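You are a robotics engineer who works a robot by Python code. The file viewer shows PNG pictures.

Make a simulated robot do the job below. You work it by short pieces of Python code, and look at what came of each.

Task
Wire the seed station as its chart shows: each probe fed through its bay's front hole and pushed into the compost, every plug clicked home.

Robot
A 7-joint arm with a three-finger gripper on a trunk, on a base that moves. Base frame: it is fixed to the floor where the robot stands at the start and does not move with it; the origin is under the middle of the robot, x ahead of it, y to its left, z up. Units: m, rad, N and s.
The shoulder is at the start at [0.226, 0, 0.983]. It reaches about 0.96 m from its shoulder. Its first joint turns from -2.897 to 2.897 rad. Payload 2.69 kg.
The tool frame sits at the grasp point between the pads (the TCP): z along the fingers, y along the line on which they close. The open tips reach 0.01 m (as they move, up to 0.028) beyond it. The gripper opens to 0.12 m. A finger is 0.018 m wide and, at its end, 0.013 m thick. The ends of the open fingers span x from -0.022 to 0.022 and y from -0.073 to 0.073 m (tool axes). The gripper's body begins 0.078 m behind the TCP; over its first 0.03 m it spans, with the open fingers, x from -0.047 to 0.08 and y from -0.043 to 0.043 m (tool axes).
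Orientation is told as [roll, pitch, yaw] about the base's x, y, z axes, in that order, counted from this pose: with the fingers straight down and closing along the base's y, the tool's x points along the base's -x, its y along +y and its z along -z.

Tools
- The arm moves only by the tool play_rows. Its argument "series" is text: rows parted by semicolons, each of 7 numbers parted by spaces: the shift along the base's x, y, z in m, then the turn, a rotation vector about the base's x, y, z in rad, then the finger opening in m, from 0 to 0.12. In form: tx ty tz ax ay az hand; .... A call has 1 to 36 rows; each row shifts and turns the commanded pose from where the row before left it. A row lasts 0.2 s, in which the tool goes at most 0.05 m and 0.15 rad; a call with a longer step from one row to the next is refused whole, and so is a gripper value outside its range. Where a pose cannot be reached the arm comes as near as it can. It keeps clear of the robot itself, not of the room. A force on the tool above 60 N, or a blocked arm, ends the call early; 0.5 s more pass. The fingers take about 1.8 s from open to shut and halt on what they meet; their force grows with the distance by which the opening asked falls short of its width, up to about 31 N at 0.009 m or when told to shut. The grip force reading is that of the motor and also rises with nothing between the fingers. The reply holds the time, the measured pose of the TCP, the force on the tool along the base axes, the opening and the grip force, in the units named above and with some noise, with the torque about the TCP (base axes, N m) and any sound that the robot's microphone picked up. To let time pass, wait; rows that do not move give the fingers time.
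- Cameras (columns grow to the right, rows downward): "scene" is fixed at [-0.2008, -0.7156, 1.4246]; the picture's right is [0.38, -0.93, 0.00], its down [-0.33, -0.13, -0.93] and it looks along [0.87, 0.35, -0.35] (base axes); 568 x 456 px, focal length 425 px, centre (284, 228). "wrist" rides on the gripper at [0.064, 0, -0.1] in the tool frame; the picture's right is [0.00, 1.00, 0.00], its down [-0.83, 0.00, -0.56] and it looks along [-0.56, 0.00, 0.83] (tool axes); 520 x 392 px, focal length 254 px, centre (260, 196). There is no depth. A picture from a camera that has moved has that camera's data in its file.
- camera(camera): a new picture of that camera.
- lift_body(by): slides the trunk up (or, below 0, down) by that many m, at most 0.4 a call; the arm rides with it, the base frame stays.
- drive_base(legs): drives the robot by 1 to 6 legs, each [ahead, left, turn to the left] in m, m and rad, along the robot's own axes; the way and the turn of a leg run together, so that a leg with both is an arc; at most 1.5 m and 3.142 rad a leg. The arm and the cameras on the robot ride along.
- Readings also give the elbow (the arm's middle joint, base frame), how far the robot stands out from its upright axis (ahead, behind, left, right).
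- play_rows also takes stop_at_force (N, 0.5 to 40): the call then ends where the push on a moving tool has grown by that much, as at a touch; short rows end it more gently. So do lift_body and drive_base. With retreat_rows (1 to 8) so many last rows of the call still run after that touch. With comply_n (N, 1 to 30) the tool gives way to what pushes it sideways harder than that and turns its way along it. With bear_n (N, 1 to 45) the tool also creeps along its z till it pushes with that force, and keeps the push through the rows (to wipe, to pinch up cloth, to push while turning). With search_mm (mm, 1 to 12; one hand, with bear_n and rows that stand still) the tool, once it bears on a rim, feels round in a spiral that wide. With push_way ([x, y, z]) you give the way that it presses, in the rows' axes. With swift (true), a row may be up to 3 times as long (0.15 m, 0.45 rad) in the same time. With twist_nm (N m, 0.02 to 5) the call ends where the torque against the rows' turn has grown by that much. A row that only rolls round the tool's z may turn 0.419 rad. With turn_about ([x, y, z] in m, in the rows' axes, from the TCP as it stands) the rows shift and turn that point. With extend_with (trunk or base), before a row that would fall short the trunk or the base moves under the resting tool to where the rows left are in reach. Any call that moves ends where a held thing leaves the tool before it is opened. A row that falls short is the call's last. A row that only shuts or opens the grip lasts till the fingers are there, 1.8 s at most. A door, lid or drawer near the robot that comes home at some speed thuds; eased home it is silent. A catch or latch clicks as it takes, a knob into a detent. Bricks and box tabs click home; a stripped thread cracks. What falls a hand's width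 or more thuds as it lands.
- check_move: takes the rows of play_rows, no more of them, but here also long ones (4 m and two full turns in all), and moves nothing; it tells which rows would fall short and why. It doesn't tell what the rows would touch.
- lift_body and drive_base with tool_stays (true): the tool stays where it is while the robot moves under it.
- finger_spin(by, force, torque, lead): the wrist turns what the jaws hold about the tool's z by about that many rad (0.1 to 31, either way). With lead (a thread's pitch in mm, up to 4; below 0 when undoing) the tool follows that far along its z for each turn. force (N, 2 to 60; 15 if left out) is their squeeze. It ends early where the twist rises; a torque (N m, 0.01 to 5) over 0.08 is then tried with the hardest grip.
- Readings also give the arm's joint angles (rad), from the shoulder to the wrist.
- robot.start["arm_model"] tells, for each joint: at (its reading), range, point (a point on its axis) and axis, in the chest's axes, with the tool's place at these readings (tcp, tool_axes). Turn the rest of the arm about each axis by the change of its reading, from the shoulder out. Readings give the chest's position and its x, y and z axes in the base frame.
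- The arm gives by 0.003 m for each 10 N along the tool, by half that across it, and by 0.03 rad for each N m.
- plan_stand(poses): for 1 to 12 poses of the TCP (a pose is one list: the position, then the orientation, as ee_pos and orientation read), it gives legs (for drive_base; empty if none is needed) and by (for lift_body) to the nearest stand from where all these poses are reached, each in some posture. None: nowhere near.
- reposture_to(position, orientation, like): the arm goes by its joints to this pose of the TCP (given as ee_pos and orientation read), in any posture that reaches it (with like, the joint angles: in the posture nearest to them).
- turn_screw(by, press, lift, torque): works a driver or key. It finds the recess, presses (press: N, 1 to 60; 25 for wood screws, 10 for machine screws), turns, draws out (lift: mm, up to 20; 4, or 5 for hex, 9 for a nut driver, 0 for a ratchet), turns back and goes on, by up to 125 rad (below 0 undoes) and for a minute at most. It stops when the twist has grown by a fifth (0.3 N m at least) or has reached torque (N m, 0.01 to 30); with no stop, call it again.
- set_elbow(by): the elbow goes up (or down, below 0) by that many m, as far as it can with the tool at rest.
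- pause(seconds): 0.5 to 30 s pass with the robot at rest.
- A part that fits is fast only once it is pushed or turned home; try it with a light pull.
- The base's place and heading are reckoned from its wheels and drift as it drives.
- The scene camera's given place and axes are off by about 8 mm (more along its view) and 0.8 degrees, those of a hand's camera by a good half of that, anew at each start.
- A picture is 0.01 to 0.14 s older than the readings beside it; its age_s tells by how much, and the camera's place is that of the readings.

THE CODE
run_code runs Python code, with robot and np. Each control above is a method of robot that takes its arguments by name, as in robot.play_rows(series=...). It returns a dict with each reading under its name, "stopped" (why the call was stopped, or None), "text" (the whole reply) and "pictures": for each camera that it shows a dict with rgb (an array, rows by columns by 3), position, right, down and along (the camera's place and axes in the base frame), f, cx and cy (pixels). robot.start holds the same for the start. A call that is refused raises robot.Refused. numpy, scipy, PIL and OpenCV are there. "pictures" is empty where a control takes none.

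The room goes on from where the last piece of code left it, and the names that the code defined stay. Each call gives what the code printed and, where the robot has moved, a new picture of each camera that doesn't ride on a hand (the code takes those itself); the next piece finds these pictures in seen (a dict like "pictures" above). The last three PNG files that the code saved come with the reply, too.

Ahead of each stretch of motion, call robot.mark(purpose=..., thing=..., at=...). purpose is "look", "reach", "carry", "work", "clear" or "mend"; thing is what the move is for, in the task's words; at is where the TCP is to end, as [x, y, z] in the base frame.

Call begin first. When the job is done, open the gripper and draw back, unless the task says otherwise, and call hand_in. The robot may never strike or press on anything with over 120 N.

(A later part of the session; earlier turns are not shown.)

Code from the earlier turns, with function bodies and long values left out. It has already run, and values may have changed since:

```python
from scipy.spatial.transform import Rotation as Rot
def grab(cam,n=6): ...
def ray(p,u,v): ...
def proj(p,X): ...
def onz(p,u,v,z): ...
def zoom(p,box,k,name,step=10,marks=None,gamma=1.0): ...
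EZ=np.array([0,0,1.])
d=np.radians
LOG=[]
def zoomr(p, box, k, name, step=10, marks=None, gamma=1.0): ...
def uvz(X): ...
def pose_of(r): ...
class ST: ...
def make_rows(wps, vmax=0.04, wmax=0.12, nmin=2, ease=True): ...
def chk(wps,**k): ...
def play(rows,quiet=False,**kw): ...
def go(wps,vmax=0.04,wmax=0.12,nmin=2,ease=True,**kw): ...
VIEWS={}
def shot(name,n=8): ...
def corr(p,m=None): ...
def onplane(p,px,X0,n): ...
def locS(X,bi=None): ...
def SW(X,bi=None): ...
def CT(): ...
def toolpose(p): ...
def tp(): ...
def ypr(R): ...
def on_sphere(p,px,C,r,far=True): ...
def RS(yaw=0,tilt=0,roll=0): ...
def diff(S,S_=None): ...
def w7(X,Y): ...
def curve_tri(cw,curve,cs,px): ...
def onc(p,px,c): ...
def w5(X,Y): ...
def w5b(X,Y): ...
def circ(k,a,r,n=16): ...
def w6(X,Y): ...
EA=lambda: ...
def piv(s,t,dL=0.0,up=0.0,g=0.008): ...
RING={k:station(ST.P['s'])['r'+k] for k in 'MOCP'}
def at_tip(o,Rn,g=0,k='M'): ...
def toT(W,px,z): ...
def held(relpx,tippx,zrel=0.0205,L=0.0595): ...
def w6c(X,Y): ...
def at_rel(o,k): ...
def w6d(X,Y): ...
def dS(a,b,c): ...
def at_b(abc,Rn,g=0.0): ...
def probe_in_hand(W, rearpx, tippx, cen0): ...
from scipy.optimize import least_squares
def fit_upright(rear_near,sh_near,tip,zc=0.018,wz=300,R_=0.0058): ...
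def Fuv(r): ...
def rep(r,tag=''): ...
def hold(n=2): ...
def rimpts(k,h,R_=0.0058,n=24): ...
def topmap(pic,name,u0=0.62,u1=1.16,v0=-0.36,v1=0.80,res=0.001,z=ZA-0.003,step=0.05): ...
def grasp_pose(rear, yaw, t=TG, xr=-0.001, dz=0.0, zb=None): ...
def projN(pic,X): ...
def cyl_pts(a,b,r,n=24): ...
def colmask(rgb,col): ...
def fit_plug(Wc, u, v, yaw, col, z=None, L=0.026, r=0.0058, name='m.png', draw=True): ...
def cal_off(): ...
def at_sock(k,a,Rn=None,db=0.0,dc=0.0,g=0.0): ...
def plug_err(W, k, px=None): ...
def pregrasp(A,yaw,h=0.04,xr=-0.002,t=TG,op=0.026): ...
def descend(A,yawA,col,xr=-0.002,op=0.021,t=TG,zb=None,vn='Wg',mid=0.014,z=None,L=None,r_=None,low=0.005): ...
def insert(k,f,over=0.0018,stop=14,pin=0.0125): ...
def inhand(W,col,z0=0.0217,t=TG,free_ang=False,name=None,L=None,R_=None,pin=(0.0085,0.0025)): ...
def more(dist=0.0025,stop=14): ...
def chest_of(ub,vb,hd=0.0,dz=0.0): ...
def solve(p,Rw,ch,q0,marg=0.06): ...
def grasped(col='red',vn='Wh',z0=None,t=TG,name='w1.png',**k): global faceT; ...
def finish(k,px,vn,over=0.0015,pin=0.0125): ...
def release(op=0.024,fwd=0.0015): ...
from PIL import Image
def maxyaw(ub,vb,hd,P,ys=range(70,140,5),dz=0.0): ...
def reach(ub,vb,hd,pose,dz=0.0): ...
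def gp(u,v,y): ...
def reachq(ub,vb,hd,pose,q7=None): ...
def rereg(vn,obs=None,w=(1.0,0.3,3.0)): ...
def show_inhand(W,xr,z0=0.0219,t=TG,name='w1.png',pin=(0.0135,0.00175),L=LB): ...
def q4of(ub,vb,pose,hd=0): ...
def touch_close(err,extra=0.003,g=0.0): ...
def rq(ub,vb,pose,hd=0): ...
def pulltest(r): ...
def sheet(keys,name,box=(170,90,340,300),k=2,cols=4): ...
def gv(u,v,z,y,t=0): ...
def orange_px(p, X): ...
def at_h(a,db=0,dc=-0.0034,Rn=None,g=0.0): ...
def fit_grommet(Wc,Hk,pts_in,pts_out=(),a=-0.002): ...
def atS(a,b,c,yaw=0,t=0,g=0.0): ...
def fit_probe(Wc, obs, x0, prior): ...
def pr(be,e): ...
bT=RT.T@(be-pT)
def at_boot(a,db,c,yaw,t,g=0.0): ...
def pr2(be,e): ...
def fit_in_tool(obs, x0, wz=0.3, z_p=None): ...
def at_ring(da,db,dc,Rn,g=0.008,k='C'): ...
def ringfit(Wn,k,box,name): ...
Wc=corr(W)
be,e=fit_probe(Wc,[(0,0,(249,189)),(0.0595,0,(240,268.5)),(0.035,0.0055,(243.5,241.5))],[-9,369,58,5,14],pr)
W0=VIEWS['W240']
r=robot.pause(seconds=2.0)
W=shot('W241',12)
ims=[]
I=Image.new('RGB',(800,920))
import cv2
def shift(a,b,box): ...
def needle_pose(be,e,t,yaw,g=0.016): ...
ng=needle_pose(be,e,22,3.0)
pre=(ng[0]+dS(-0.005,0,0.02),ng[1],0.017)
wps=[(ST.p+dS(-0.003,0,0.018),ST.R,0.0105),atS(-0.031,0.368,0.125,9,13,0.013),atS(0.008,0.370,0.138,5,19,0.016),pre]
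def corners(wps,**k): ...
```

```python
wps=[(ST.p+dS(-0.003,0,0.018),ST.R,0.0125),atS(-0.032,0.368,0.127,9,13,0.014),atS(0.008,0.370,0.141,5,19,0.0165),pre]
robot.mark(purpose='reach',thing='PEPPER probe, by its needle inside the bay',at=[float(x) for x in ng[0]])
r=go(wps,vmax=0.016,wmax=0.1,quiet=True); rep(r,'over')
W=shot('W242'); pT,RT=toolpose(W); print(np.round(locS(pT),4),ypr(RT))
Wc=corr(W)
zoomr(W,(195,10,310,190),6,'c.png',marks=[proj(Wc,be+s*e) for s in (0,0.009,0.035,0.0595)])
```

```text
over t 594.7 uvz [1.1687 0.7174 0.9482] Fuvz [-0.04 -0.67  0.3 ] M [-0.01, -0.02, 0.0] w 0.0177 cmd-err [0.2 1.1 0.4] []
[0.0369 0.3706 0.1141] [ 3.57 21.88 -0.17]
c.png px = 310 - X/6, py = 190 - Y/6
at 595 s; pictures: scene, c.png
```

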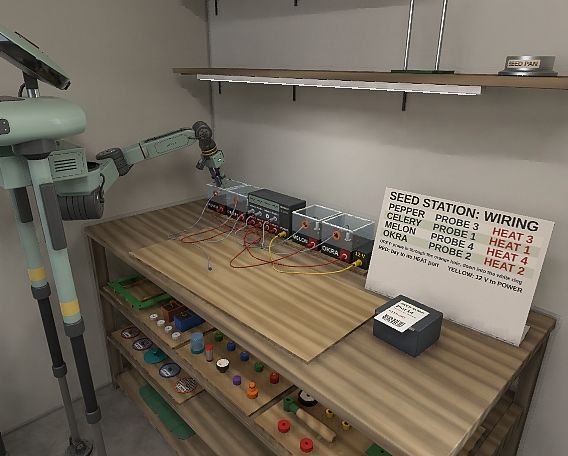

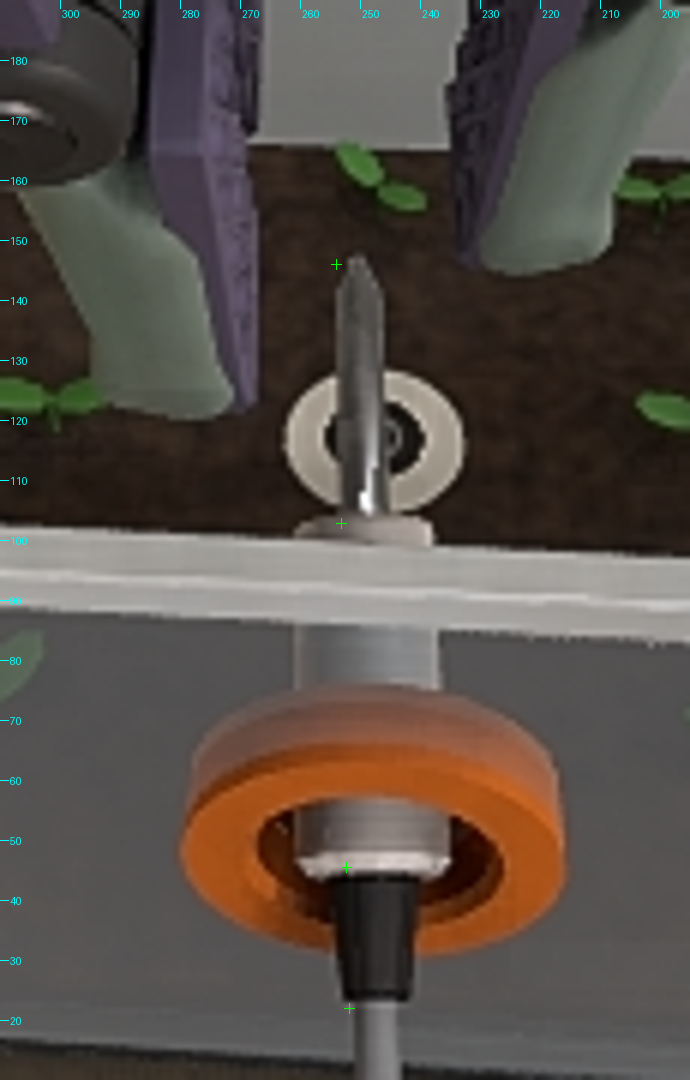

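```python
be,e=fit_probe(Wc,[(0,0,(247.3,23.0)),(0.0595,0,(250.3,147.6)),(0.009,0.003,(247.7,44.3))],[-9,369,58,3,20],pr)
# two-view check
from scipy.optimize import least_squares
W1=corr(VIEWS['W241'])
def tri(obs):
    A=np.zeros((3,3));b=np.zeros(3)
    for P,px in obs:
        o,dv=ray(P,*px);dv=dv/np.linalg.norm(dv);M=np.eye(3)-np.outer(dv,dv);A+=M;b+=M@o
    return np.linalg.solve(A,b)
print('boot',np.round(locS(tri([(W1,(249,189)),(Wc,(247.3,23))]))*1000,1),'tip',np.round(locS(tri([(W1,(240,268.5)),(Wc,(250.3,147.6))]))*1000,1))
```

```text
boot [ -8.6 367.6  57.2] yaw 3.2 slope 23.7 res [ 0.1 -1.3  0.   0.3 -0.1  1.2 -0.4] tip [ 46.3 370.6  81.4]
boot [ -9.2 368.5  59.3] tip [ 47.  371.6  79.3]
at 595 s; pictures: none, as the robot has not moved
```

```python
be=SW([-0.009,0.3677,0.0586]); e=dS(np.cos(d(20.3))*np.cos(d(3.1)),np.cos(d(20.3))*np.sin(d(3.1)),np.sin(d(20.3)))
ng=needle_pose(be,e,22,3.1,g=0.017)
off=pT-ST.p; print(np.round(uvz(off)*1000,1))
tgt=ng[0]+RT@np.array([0,0.0005,0])-0.5*off
r=go([(tgt,ng[1],0.017)],vmax=0.007,quiet=True); rep(r,'down')
W=shot('W243'); pT,RT=toolpose(W); print(np.round(locS(pT),4),ypr(RT))
Wc=corr(W)
zoomr(W,(195,10,310,190),6,'c.png',marks=[proj(Wc,be+s*e) for s in (0,0.009,0.035,0.0595)])
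for s in (0,0.035,0.0595): print(s,np.round(RT.T@(be+s*e-pT)*1000,1))
```

```text
[ 0.9 -1.7 -1.4]
down t 595.6 uvz [1.1731 0.7152 0.9278] Fuvz [ 0.23  0.75 -0.5 ] M [0.01, 0.02, 0.0] w 0.0177 cmd-err [ 0.2 -0.6 -1.4] []
[0.0419 0.371  0.0967] [ 3.67 22.02 -0.04]
c.png px = 310 - X/6, py = 190 - Y/6
0 [61.6 -0.4 16.2]
0.035 [26.6 -0.5 17.3]
0.0595 [ 2.1 -0.6 18. ]
at 596 s; pictures: scene, c.png
```

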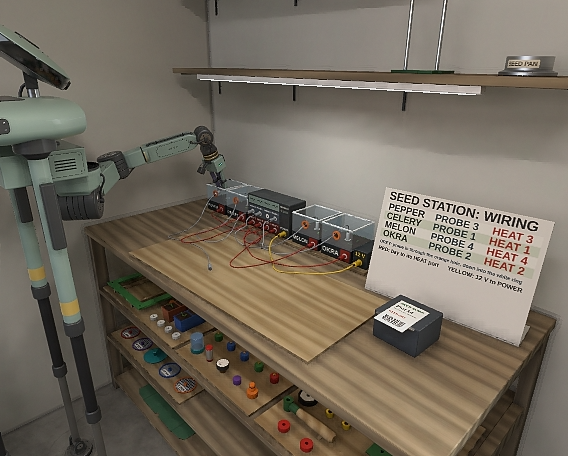

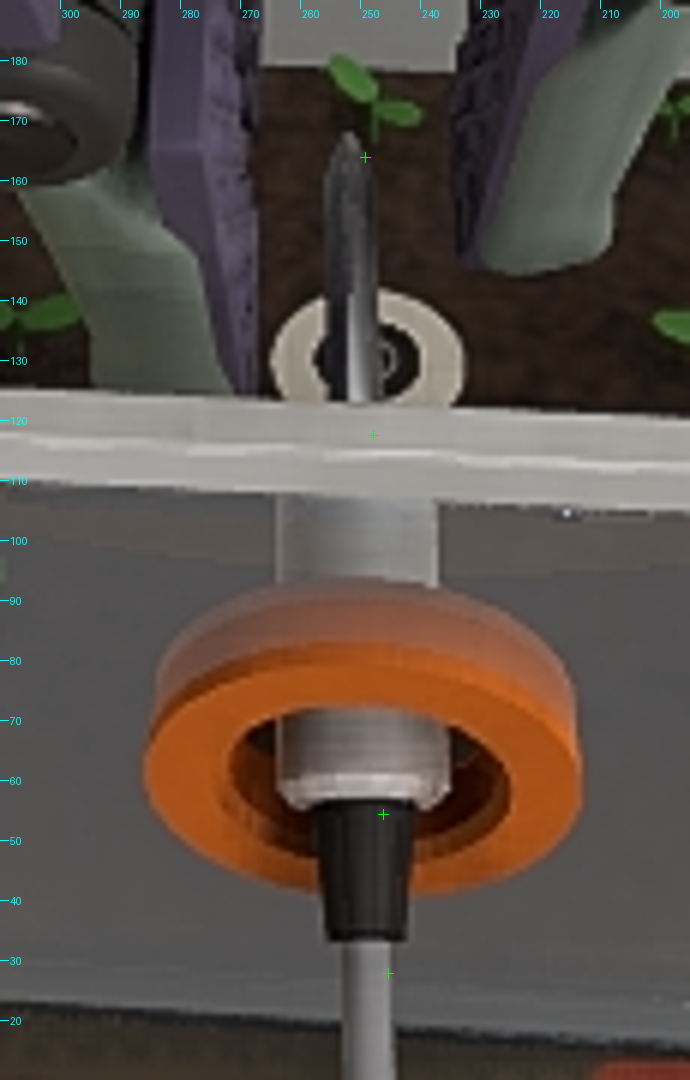

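```python
r=play([[0,0,0,0,0,0,0.0]],quiet=True); rep(r,'close')
W=shot('W244'); pT,RT=toolpose(W); print(np.round(locS(pT),4),ypr(RT))
ims=[]
for w_ in (VIEWS['W199'],W):
    zoomr(w_,(215,10,290,190),6,'t.png'); ims.append(Image.open('t.png').copy())
I=Image.new('RGB',(900,1080))
for i,im in enumerate(ims): I.paste(im,(i*450,0))
I.save('a.png')
print('old bT',bT)
```

```text
close t 596.5 uvz [1.173  0.7154 0.9281] Fuvz [-0.15  0.14  0.13] M [0.04, 0.01, 0.01] w 0.0041 cmd-err [ 0.1 -0.4 -1.1] []
[0.0417 0.3712 0.0969] [ 3.63 22.02  0.  ]
t.png px = 290 - X/6, py = 190 - Y/6
t.png px = 290 - X/6, py = 190 - Y/6
old bT [0.0599 0.     0.0183]
at 597 s; pictures: scene, t.png, a.png
```

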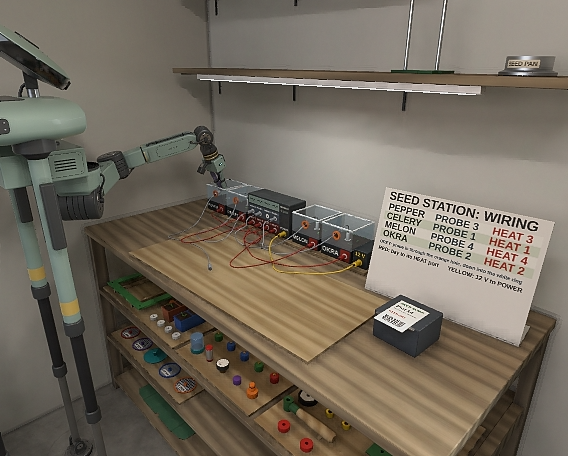

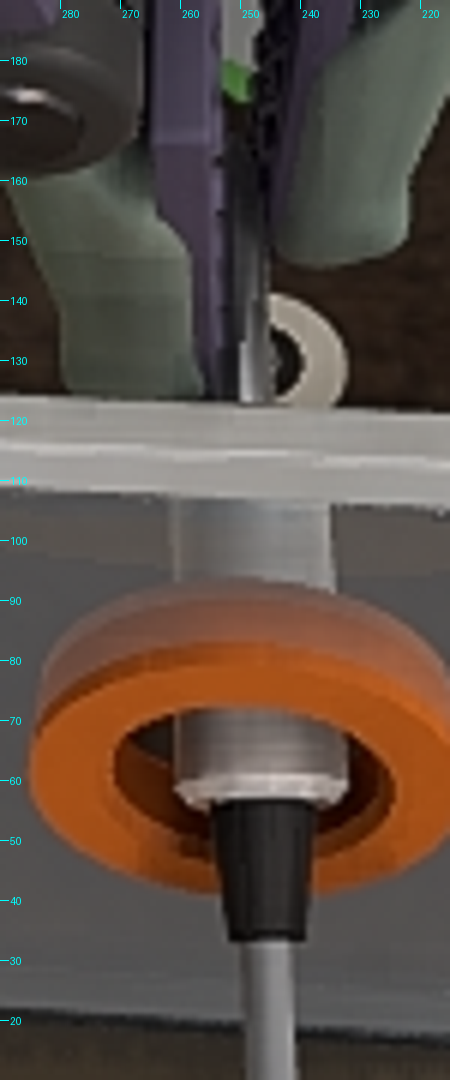

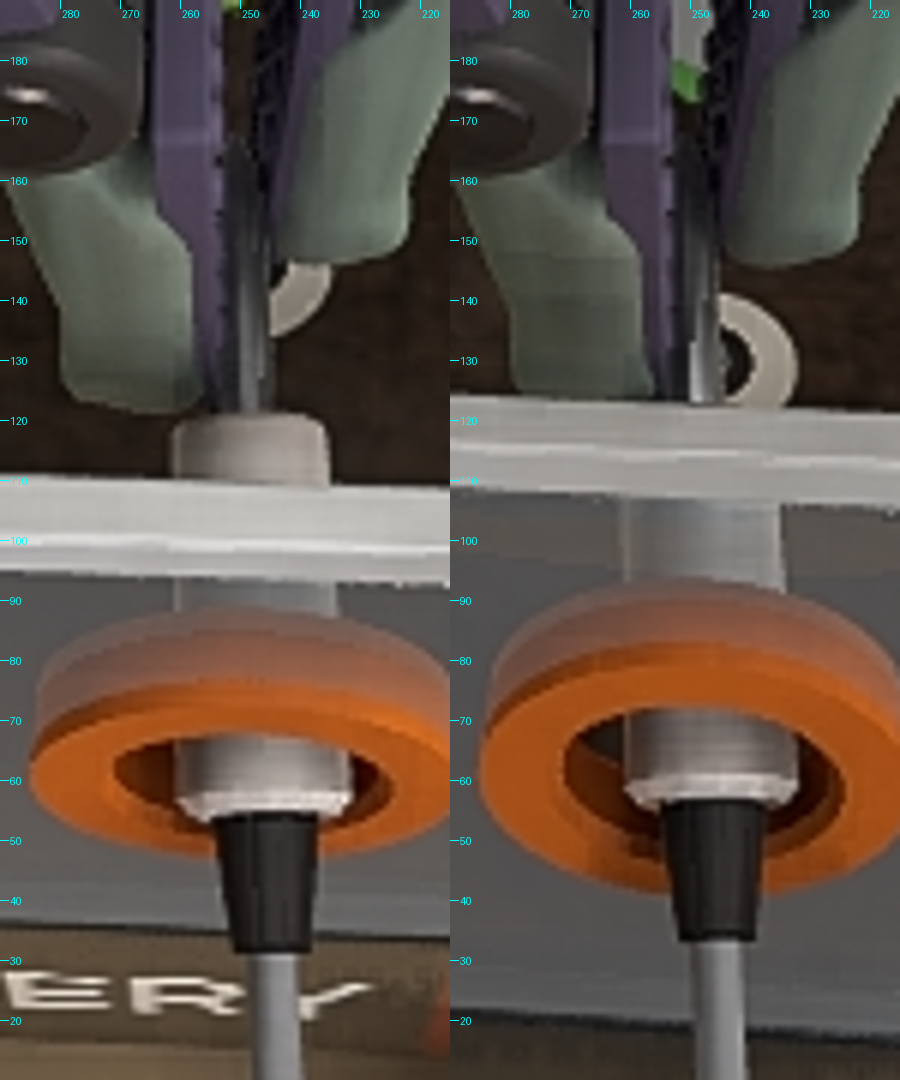

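```python
for z in (0.016,0.018,0.020): print(onplane(CT(),(246.5,33.3),np.array([0,0,z]),EZ))
bT=onplane(CT(),(246.5,33.3),np.array([0,0,0.0175]),EZ); bT[1]=-0.001
print('boot now',np.round(locS(pT+RT@bT),4),'by cmd',np.round(locS(ST.p+ST.R@bT),4))
w=[at_boot(-0.001,-0.0008,0.0630,2.0,16),at_boot(0.009,-0.0005,0.068,1,9),at_boot(0.027,-0.0005,0.0685,0,5)]
w2=[at_boot(0.0345,-0.0005,0.060,0,6),at_boot(0.0345,-0.0005,0.0415,0,8)]
for x in w+w2: print(np.round(locS(x[0]),4))
chk(w+w2,vmax=0.008,wmax=0.05)
print(LOG[-1]['joint angles'],LOG[-1].get('chest_position'),[k for k in LOG[-1]])
```

```text
[0.0598 0.     0.016 ]
[ 0.0597 -0.0001  0.018 ]
[ 0.0596 -0.0002  0.02  ]
boot now [-0.0069  0.3674  0.0583] by cmd [-0.0082  0.3681  0.0584]
[0.0515 0.3714 0.0963]
[0.0652 0.3709 0.0946]
[0.085  0.3699 0.0911]
[0.0921 0.3699 0.0836]
[0.0912 0.3699 0.0671]
every row is in reach
[-0.977, 1.618, 1.332, 1.375, -1.403, -1.47, -0.449] None ['stopped', 'text', 'time_s', 'ee_pos', 'orientation', 'contact_force', 'mean force', 'moment', 'grip_width', 'grip_force', 'joint angles', 'elbow', "joints allow a turn about the tool's z of", 'trunk travel left (down, up)', 'robot x, y, heading', 'stands out', 'chest position', 'chest axes', 'pictures']
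at 597 s; pictures: scene
```

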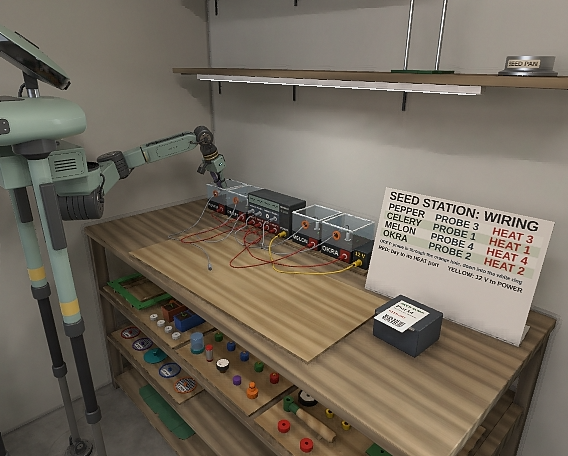

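```python
robot.mark(purpose='carry',thing='PEPPER probe, drawn in through its front hole',at=[float(x) for x in w2[-1][0]])
r=go(w,vmax=0.006,wmax=0.04,stop_at_force=6,quiet=True); rep(r,'in'); print(r['joint angles'])
W=shot('W245'); pT,RT=toolpose(W); print(np.round(locS(pT),4),ypr(RT),'boot',np.round(locS(pT+RT@bT),4))
zoomr(W,(195,0,310,190),5,'c.png')
S=grab('scene',8); zoom(S,(130,150,330,310),6,'a.png')
```

```text
in t 599.2 uvz [1.2167 0.7154 0.9239] Fuvz [ 0.08 -0.95 -0.2 ] M [-0.01, -0.03, -0.02] w 0.0041 cmd-err [-0.7  1.2  0.5] []
[-0.553, 1.695, 1.379, 0.595, -1.482, -1.691, -0.047]
[0.0846 0.3698 0.0909] [ 0.42  5.09 -0.24] boot [0.0267 0.3687 0.0682]
c.png px = 310 - X/5, py = 190 - Y/5
at 599 s; pictures: scene, c.png, a.png
```

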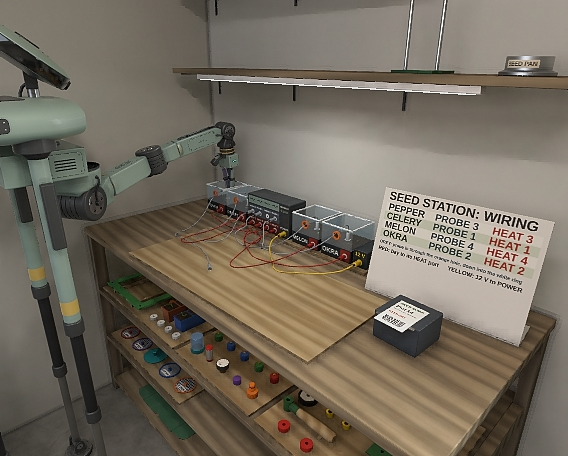

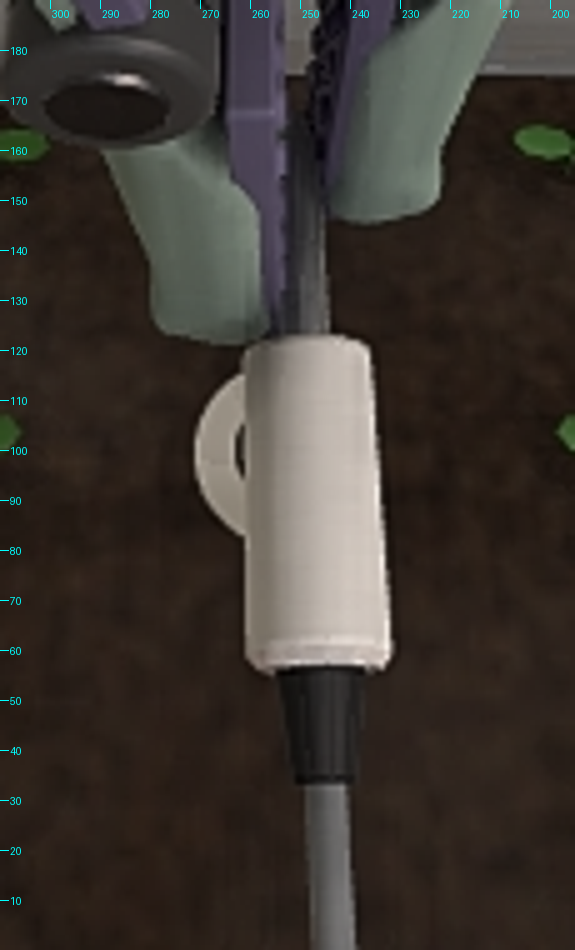

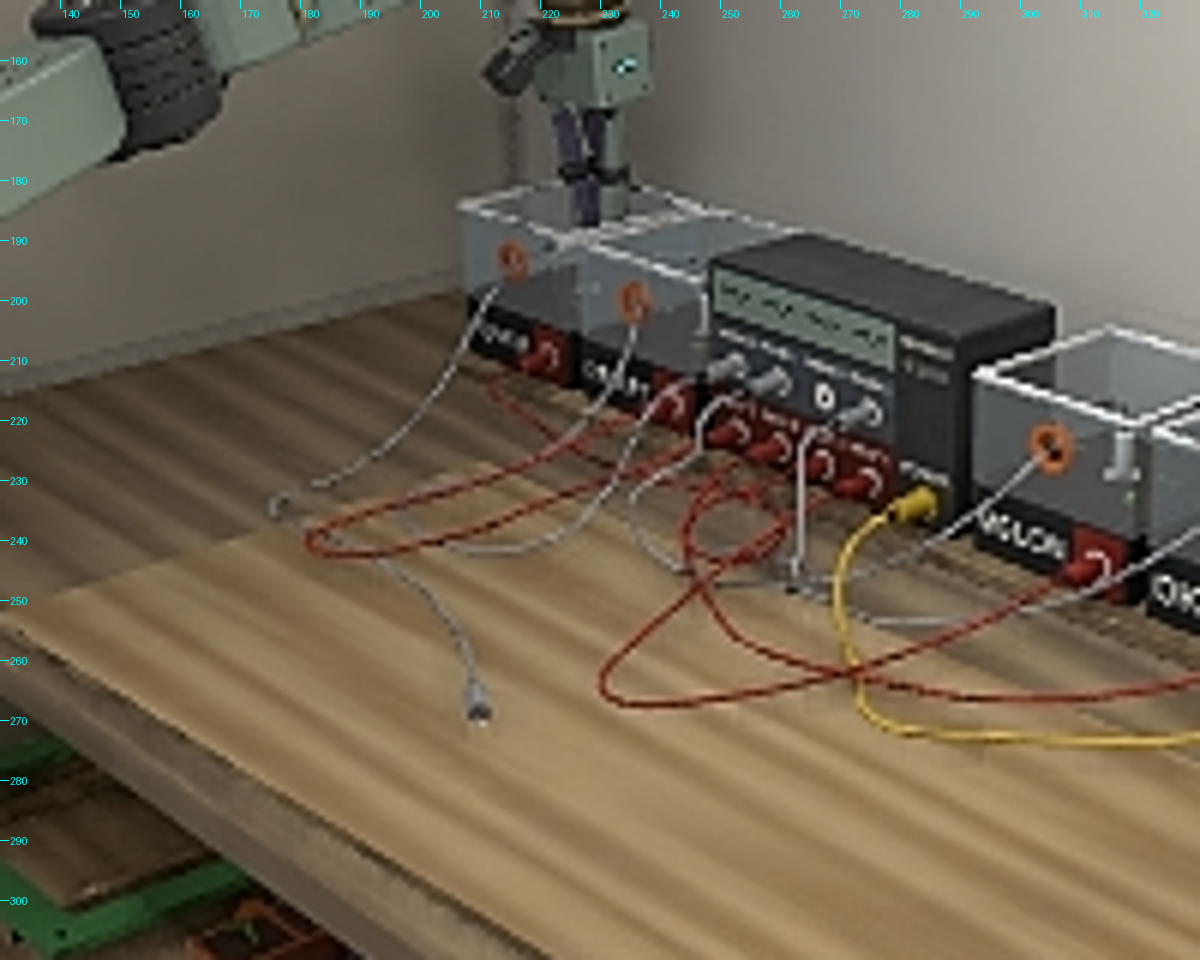

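```python
r=go(w2,vmax=0.007,wmax=0.04,stop_at_force=4,quiet=True); rep(r,'down'); print(r['joint angles'])
W=shot('W246'); pT,RT=toolpose(W); print(np.round(locS(pT),4),ypr(RT),'boot',np.round(locS(pT+RT@bT),4),'rear tip',np.round(locS(pT+RT@np.array([0.022,0,0.025])),4))
ims=[]
for w_ in (VIEWS['W201'],W,VIEWS['W202'],VIEWS['W203']):
    zoomr(w_,(205,0,295,200),4,'t.png'); ims.append(Image.open('t.png').copy())
I=Image.new('RGB',(1440,800))
for i,im in enumerate(ims): I.paste(im,(i*360,0))
I.save('c.png')
S=grab('scene',8); zoom(S,(180,165,260,245),10,'a.png')
```

```text
down t 600.9 uvz [1.2238 0.7147 0.9001] Fuvz [ 0.62  0.59 -0.9 ] M [0.01, -0.02, -0.01] w 0.0041 cmd-err [0.2 0.4 0.7] []
[-0.607, 1.648, 1.37, 0.705, -1.454, -1.618, -0.098]
[0.0911 0.3694 0.0675] [0.61 8.   0.04] boot [0.0344 0.3681 0.0419] rear tip [0.0728 0.3693 0.0397]
t.png px = 295 - X/4, py = 200 - Y/4
t.png px = 295 - X/4, py = 200 - Y/4
t.png px = 295 - X/4, py = 200 - Y/4
t.png px = 295 - X/4, py = 200 - Y/4
at 601 s; pictures: scene, t.png, c.png, a.png
```

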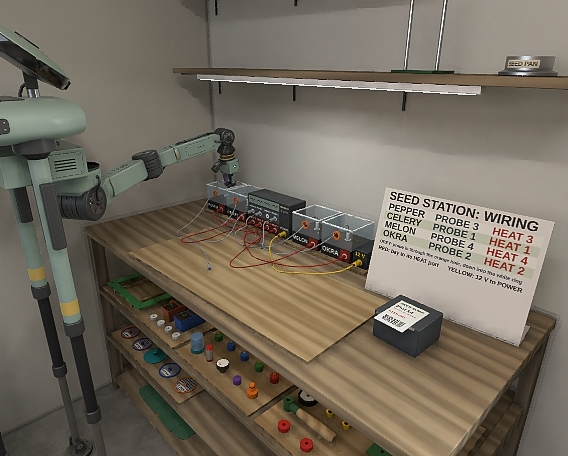

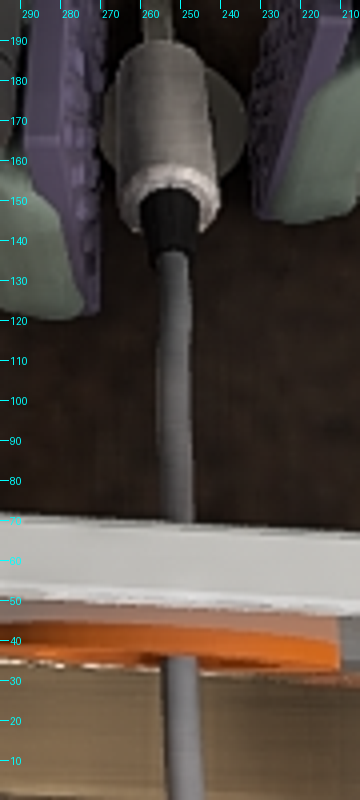

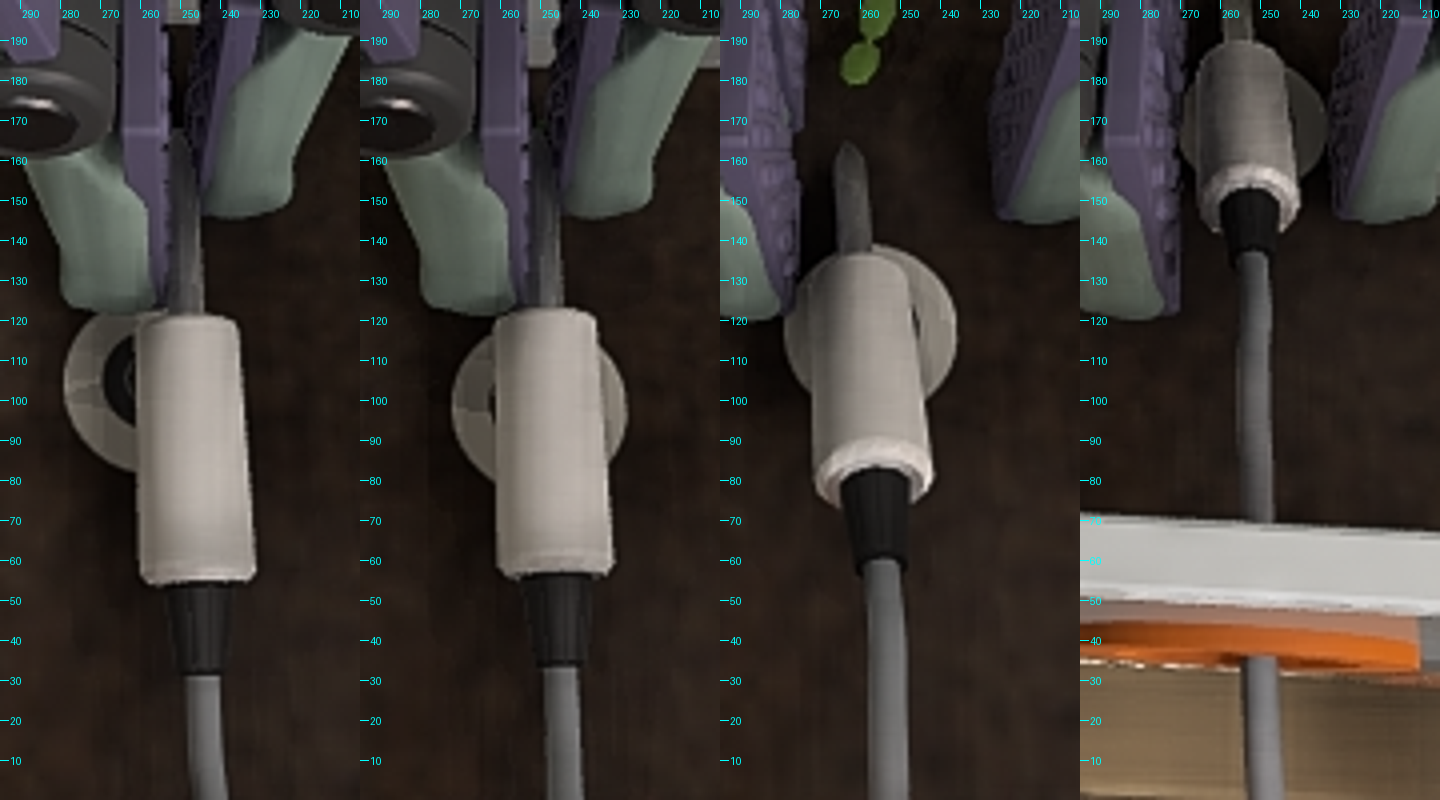

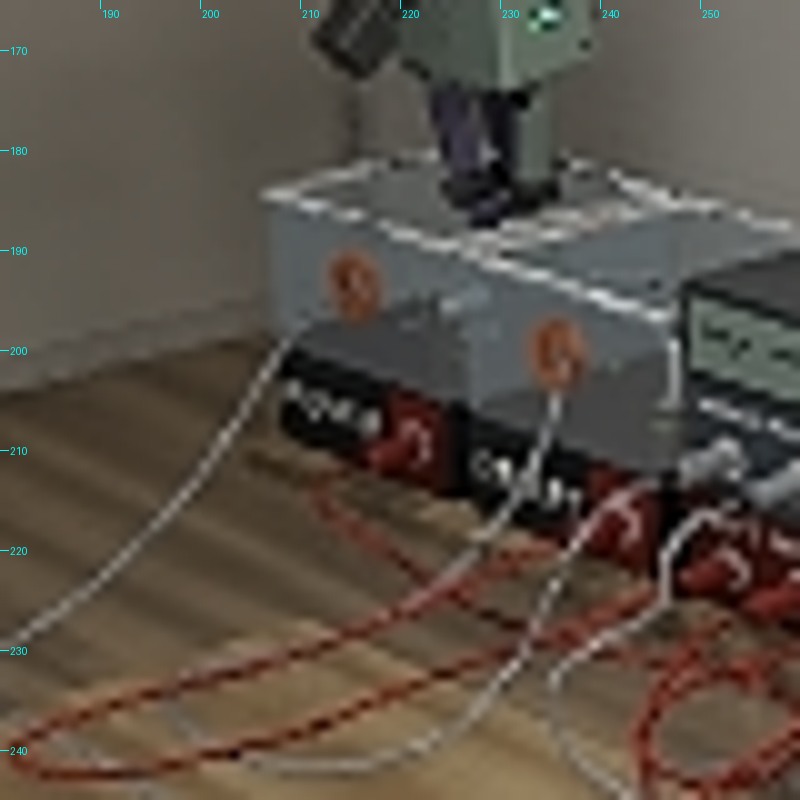

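```python
robot.mark(purpose='reach',thing='PEPPER probe, by its body',at=[float(x) for x in SW([0.058,0.3694,0.060])])
r=go([(ST.p+dS(-0.001,0,-0.0015),RS(0,7.5),0.012),atS(0.083,0.3694,0.0625,0,5,0.024)],vmax=0.006,wmax=0.05,nmin=5,quiet=True); rep(r,'open')
W=shot('W247'); pT,RT=toolpose(W); print(np.round(locS(pT),4),ypr(RT))
zoomr(W,(205,0,295,200),5,'c.png')
```

```text
open t 602.7 uvz [1.2158 0.7145 0.8956] Fuvz [ 0.76 -0.    0.6 ] M [0.02, 0.03, 0.01] w 0.0237 cmd-err [0.4 0.8 0.8] []
[0.0836 0.3674 0.0606] [ 0.6   5.13 -0.25]
c.png px = 295 - X/5, py = 200 - Y/5
at 603 s; pictures: scene, c.png
```

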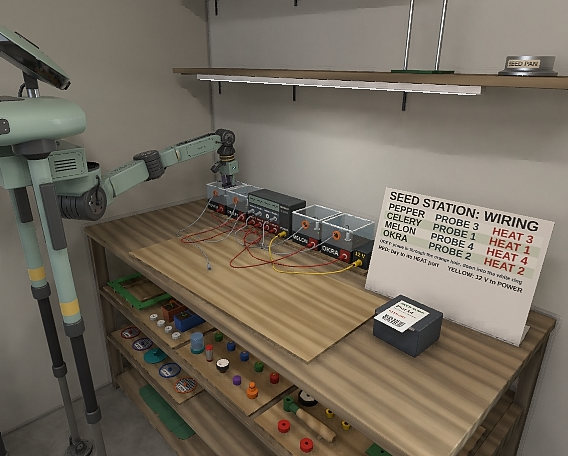

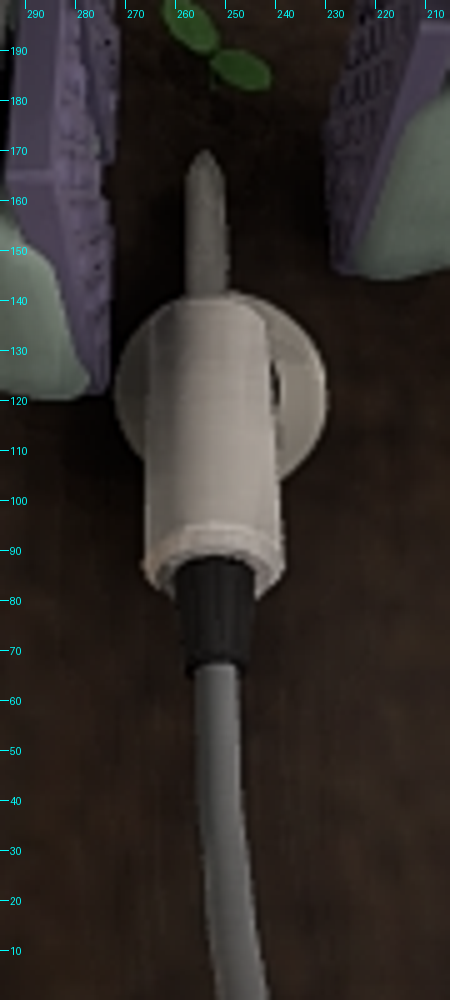

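```python
Wc=corr(W)
be,e=fit_probe(Wc,[(0,0,(251.7,66.0)),(0.0595,0,(254,170)),(0.035,0.0055,(253.5,141)),(0.0095,0.0055,(252.3,95.5))],[34,369,52,0,-21],pr2)
print('ring seen',onc(Wc,(251,120.5),0.0313),RING['P'])
W2=corr(VIEWS['W202']); print('celery')
be_c,e_c=fit_probe(W2,[(0,0,(253.8,59.0)),(0.0595,0,(263,165)),(0.035,0.0055,(261,137)),(0.0095,0.0055,(256.3,91))],[34,231,52,0,-21],pr2)
p3,R3=toolpose(VIEWS['W203']); print('centre in tool (celery)',R3.T@(be_c+0.022*e_c-p3))
ims=[]
for k in ['W203','W204','W205','W206','W207','W208','W209','W210']:
    zoomr(VIEWS[k],(220,110,285,230),5,'t.png'); ims.append(Image.open('t.png').copy())
I=Image.new('RGB',(1300,1200))
for i,im in enumerate(ims): I.paste(im,((i%4)*325,(i//4)*600))
I.save('c.png')
```

```text
boot [ 36.3 369.1  42.8] yaw -0.1 slope -11.6 res [ 0.2 -0.2  0.2 -0.5 -0.2  1.6 -0.2 -0.7 -0.4] tip [ 95.  369.   30.7]
ring seen [0.0643 0.3678 0.0313] [0.0653 0.3694 0.0303]
celery
boot [ 37.5 229.6  52. ] yaw 4.2 slope -20.9 res [ 0.1 -0.2  0.3 -0.7 -0.3  1.8 -0.  -0.7 -0.4] tip [ 93.4 233.8  30.6]
centre in tool (celery) [0.0002 0.0015 0.0155]
t.png px = 285 - X/5, py = 230 - Y/5
t.png px = 285 - X/5, py = 230 - Y/5
t.png px = 285 - X/5, py = 230 - Y/5
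t.png px = 285 - X/5, py = 230 - Y/5
t.png px = 285 - X/5, py = 230 - Y/5
t.png px = 285 - X/5, py = 230 - Y/5
t.png px = 285 - X/5, py = 230 - Y/5
t.png px = 285 - X/5, py = 230 - Y/5
at 603 s; pictures: t.png, c.png
```

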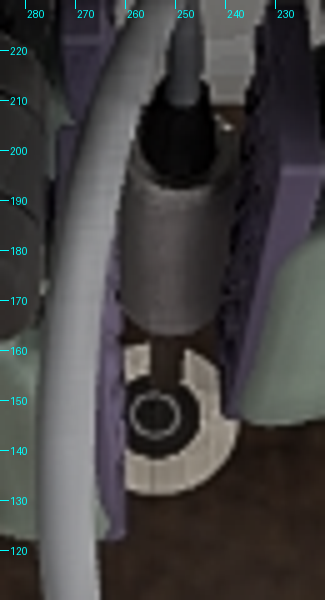

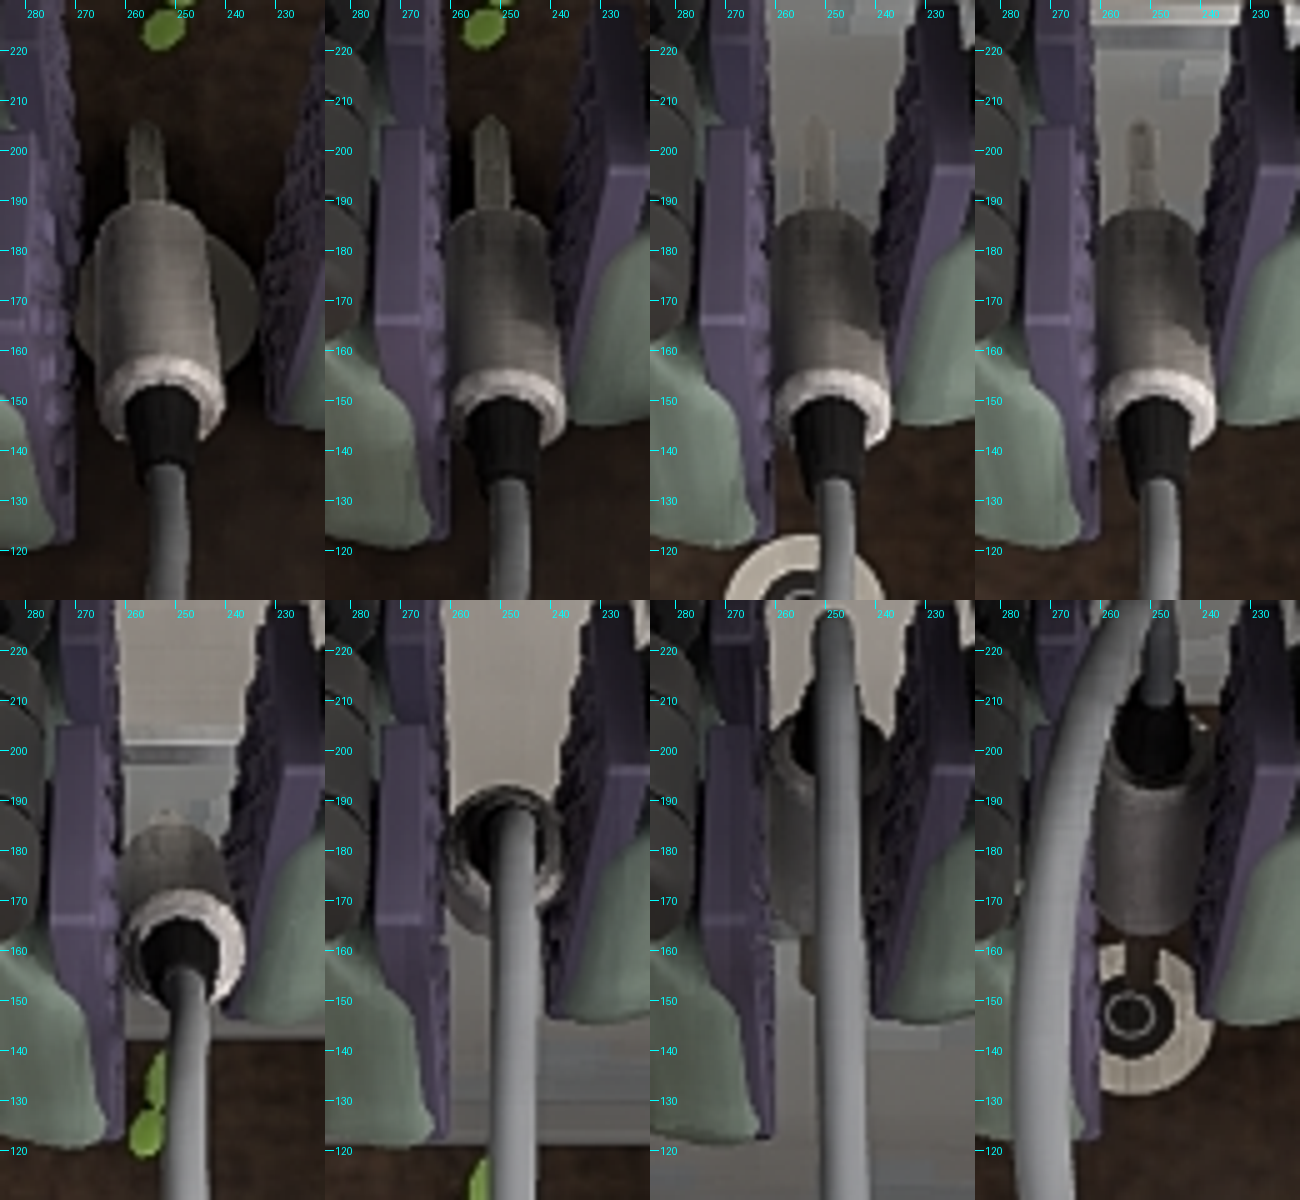

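```python
def cam_at(Wv,p,R):
    C=CT(); q=dict(Wv); q['position']=p+R@C['position']
    for k in('right','down','along'): q[k]=R@C[k]
    return q
pr_,Rr_=pose_of(LOG[-1]); print('reading',np.round(locS(pr_),4),ypr(Rr_),'cmd',np.round(locS(ST.p),4))
pn,Rn_=tp(); print('tp again',np.round(locS(pn),4),ypr(Rn_))
for nm,Wq in (('pic',Wc),('reading',cam_at(W,pr_,Rr_))):
    print(nm,'ring L',np.round(onc(Wq,(272,121),0.0313),4),'R',np.round(onc(Wq,(229.7,121),0.0313),4),'top',np.round(onc(Wq,(249,142),0.0313),4))
    fit_probe(Wq,[(0,0,(251.7,66.0)),(0.0595,0,(254,170)),(0.035,0.0055,(253.5,141)),(0.0095,0.0055,(252.3,95.5))],[34,369,52,0,-21],pr2)
for k in ['W%d'%i for i in range(52,72)]:
    if k in VIEWS:
        p,R=toolpose(VIEWS[k]); print(k,np.round(locS(p,VIEWS[k]['base']),4),ypr(R),VIEWS[k]['r']['grip_width'],VIEWS[k]['r']['time_s'])
```

```text
reading [0.0834 0.3702 0.0633] [ 0.31  5.21 -0.17] cmd [0.083  0.3694 0.0625]
tp again [0.0836 0.3674 0.0606] [ 0.6   5.13 -0.25]
pic ring L [0.0645 0.3785 0.0313] R [0.0646 0.3569 0.0313] top [0.0764 0.3665 0.0313]
boot [ 36.3 369.1  42.8] yaw -0.1 slope -11.6 res [ 0.2 -0.2  0.2 -0.5 -0.2  1.6 -0.2 -0.7 -0.4] tip [ 95.  369.   30.7]
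reading ring L [0.0655 0.3816 0.0313] R [0.0655 0.3595 0.0313] top [0.0776 0.3692 0.0313]
boot [ 37.2 372.1  41.4] yaw -0.3 slope -9.9 res [ 0.2  0.5  0.2 -0.5 -0.2  1.  -0.2 -1.   0. ] tip [ 96.3 371.8  31.1]
W52 [ 0.0376 -0.3059  0.0847] [-22.41   9.06   0.26] 0.0041 122.7
W53 [ 0.0727 -0.3003  0.0844] [-10.02   3.99   0.27] 0.0041 124.7
W54 [ 0.0949 -0.2956  0.0625] [0.16 2.33 0.28] 0.0041 127.2
W55 [ 0.0883 -0.2944  0.0589] [ 0.09 -0.    0.23] 0.0278 128.5
W56 [ 0.0555 -0.2955  0.0599] [-0.92  0.19  0.44] 0.0193 129.4
W57 [ 0.0548 -0.2956  0.0597] [-0.92  0.16  0.43] 0.0116 130.7
W58 [ 0.0804 -0.2899  0.0958] [ 0.27 -0.12  0.22] 0.0116 131.8
W59 [ 0.0831 -0.2875  0.1045] [0.05 7.93 0.3 ] 0.011 137.1
W60 [ 0.0914 -0.2904  0.121 ] [ 0.58  9.24 -0.09] 0.011 139.1
W61 [ 0.0944 -0.2888  0.1215] [ 0.66 18.35 -0.03] 0.011 141.4
W62 [ 0.0545 -0.2901  0.0873] [ 0.6  -2.29  0.17] 0.011 144.2
W63 [ 0.056  -0.2897  0.0706] [ 0.59 -2.16  0.09] 0.011 146.3
W64 [ 0.0651 -0.2889  0.0798] [ 0.45 -0.39 -0.02] 0.0192 147.9
W65 [ 0.0644 -0.291   0.0622] [ 0.42 -0.24 -0.45] 0.0092 150.7
W66 [ 0.0659 -0.2916  0.0635] [ 0.43 -0.36 -0.12] 0.0092 154.3
W67 [ 0.0648 -0.2911  0.0658] [ 0.5  -0.36 -0.11] 0.0092 155.7
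W68 [ 0.0643 -0.2922  0.065 ] [ 0.54 -0.14  0.08] 0.0092 161.2
W69 [ 0.0658 -0.2929  0.0607] [ 0.51 -0.1   0.09] 0.0092 162.3
W70 [ 0.0656 -0.2908  0.062 ] [ 0.47 -0.29 -0.05] 0.0092 166.1
W71 [ 0.0471 -0.2909  0.15  ] [0.52 3.11 0.22] 0.0277 169.9
at 603 s; pictures: none, as the robot has not moved
```

```python
ims=[]
for k in ['W56','W57','W58','W59','W60','W61','W62','W63']:
    zoomr(VIEWS[k],(220,110,285,230),5,'t.png'); ims.append(Image.open('t.png').copy())
I=Image.new('RGB',(1300,1200))
for i,im in enumerate(ims): I.paste(im,((i%4)*325,(i//4)*600))
I.save('c.png')
zoomr(VIEWS['W55'],(205,0,295,200),5,'b.png')
```

```text
t.png px = 285 - X/5, py = 230 - Y/5
t.png px = 285 - X/5, py = 230 - Y/5
t.png px = 285 - X/5, py = 230 - Y/5
t.png px = 285 - X/5, py = 230 - Y/5
t.png px = 285 - X/5, py = 230 - Y/5
t.png px = 285 - X/5, py = 230 - Y/5
t.png px = 285 - X/5, py = 230 - Y/5
t.png px = 285 - X/5, py = 230 - Y/5
b.png px = 295 - X/5, py = 200 - Y/5
at 603 s; pictures: t.png, c.png, b.png
```

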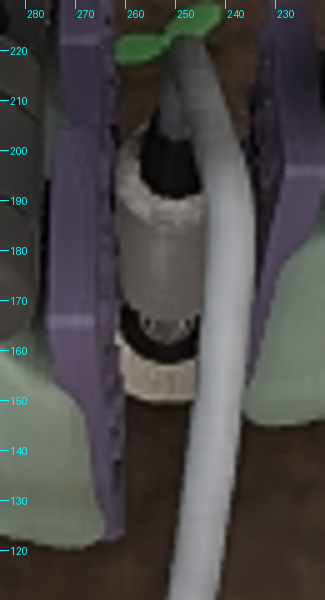

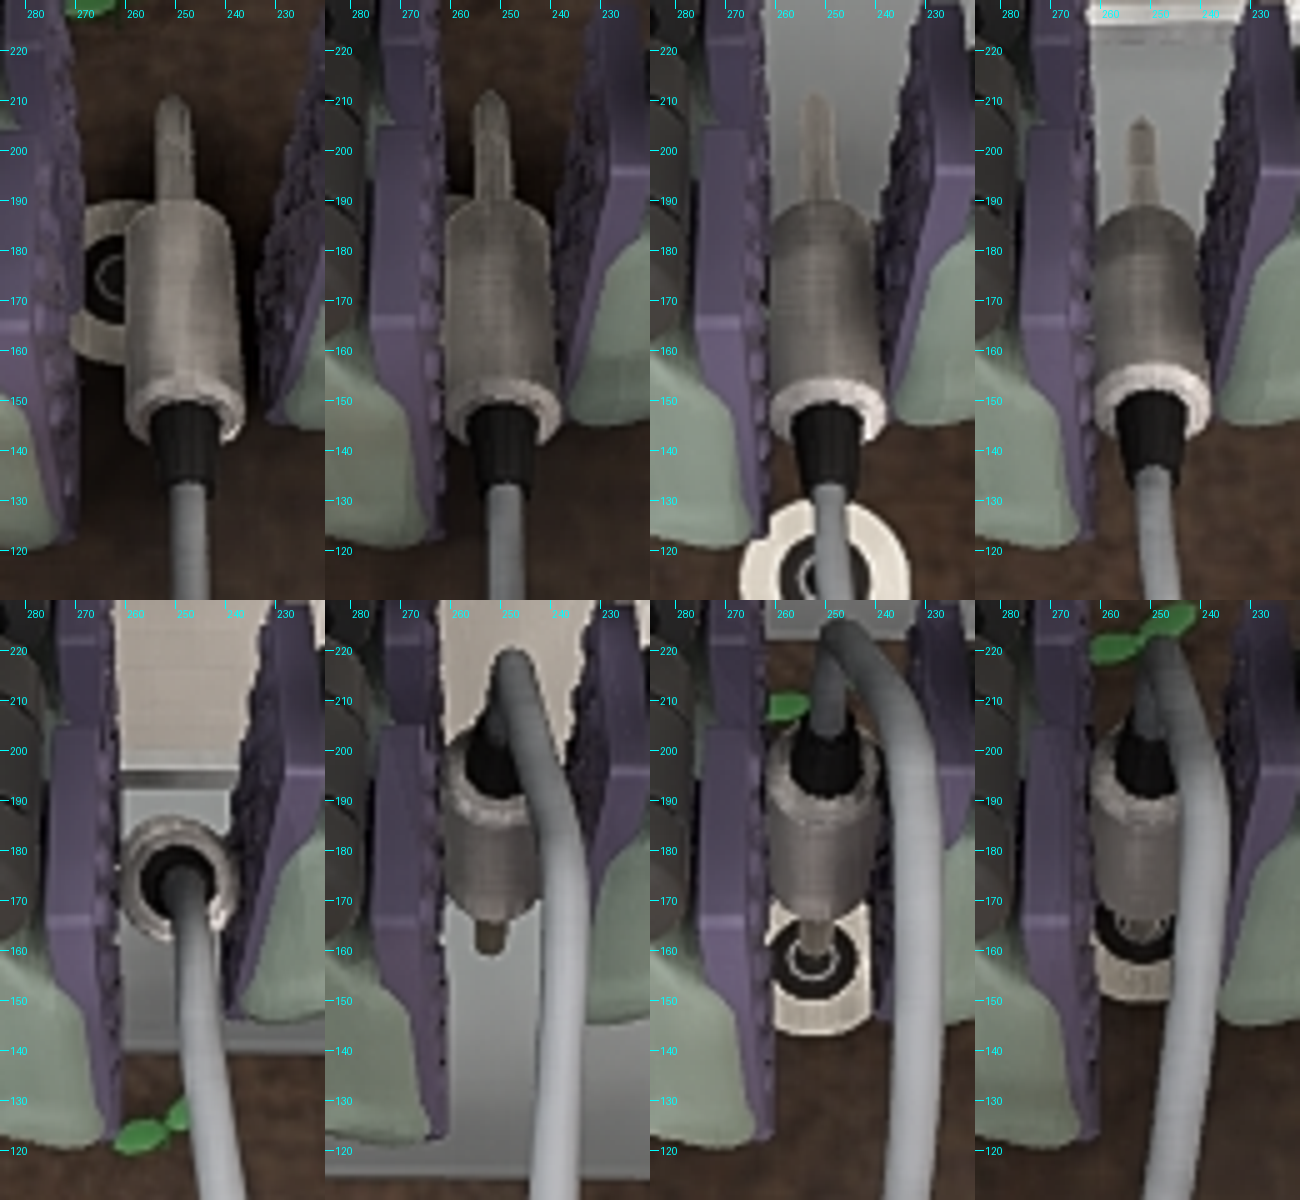

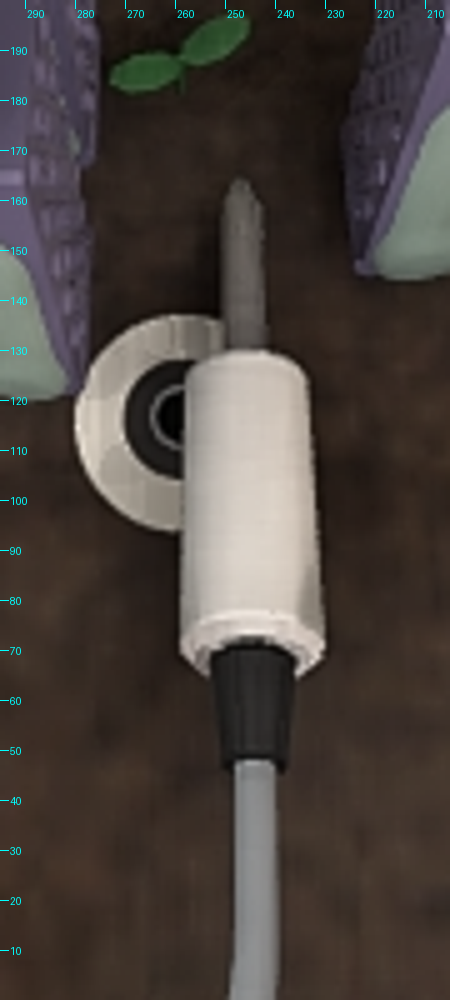

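```python
r=go([atS(0.070,0.3702,0.0615,0,2,0.022),atS(0.0588,0.3702,0.0595,0,0,0.020)],vmax=0.007,wmax=0.05,quiet=True); rep(r,'back')
W=shot('W248'); pT,RT=toolpose(W); pr_,Rr_=pose_of(r); print(np.round(locS(pT),4),ypr(RT),np.round(locS(pr_),4))
zoomr(W,(220,110,285,230),8,'c.png')
```

```text
back t 604.3 uvz [1.192  0.7139 0.8912] Fuvz [-0.04  0.09 -0.1 ] M [0.01, -0.02, 0.03] w 0.0209 cmd-err [ 0.8 -0.4 -0.6] []
[0.0592 0.3696 0.0596] [0.48 0.33 0.23] [0.0596 0.3698 0.0589]
c.png px = 285 - X/8, py = 230 - Y/8
at 604 s; pictures: scene, c.png
```

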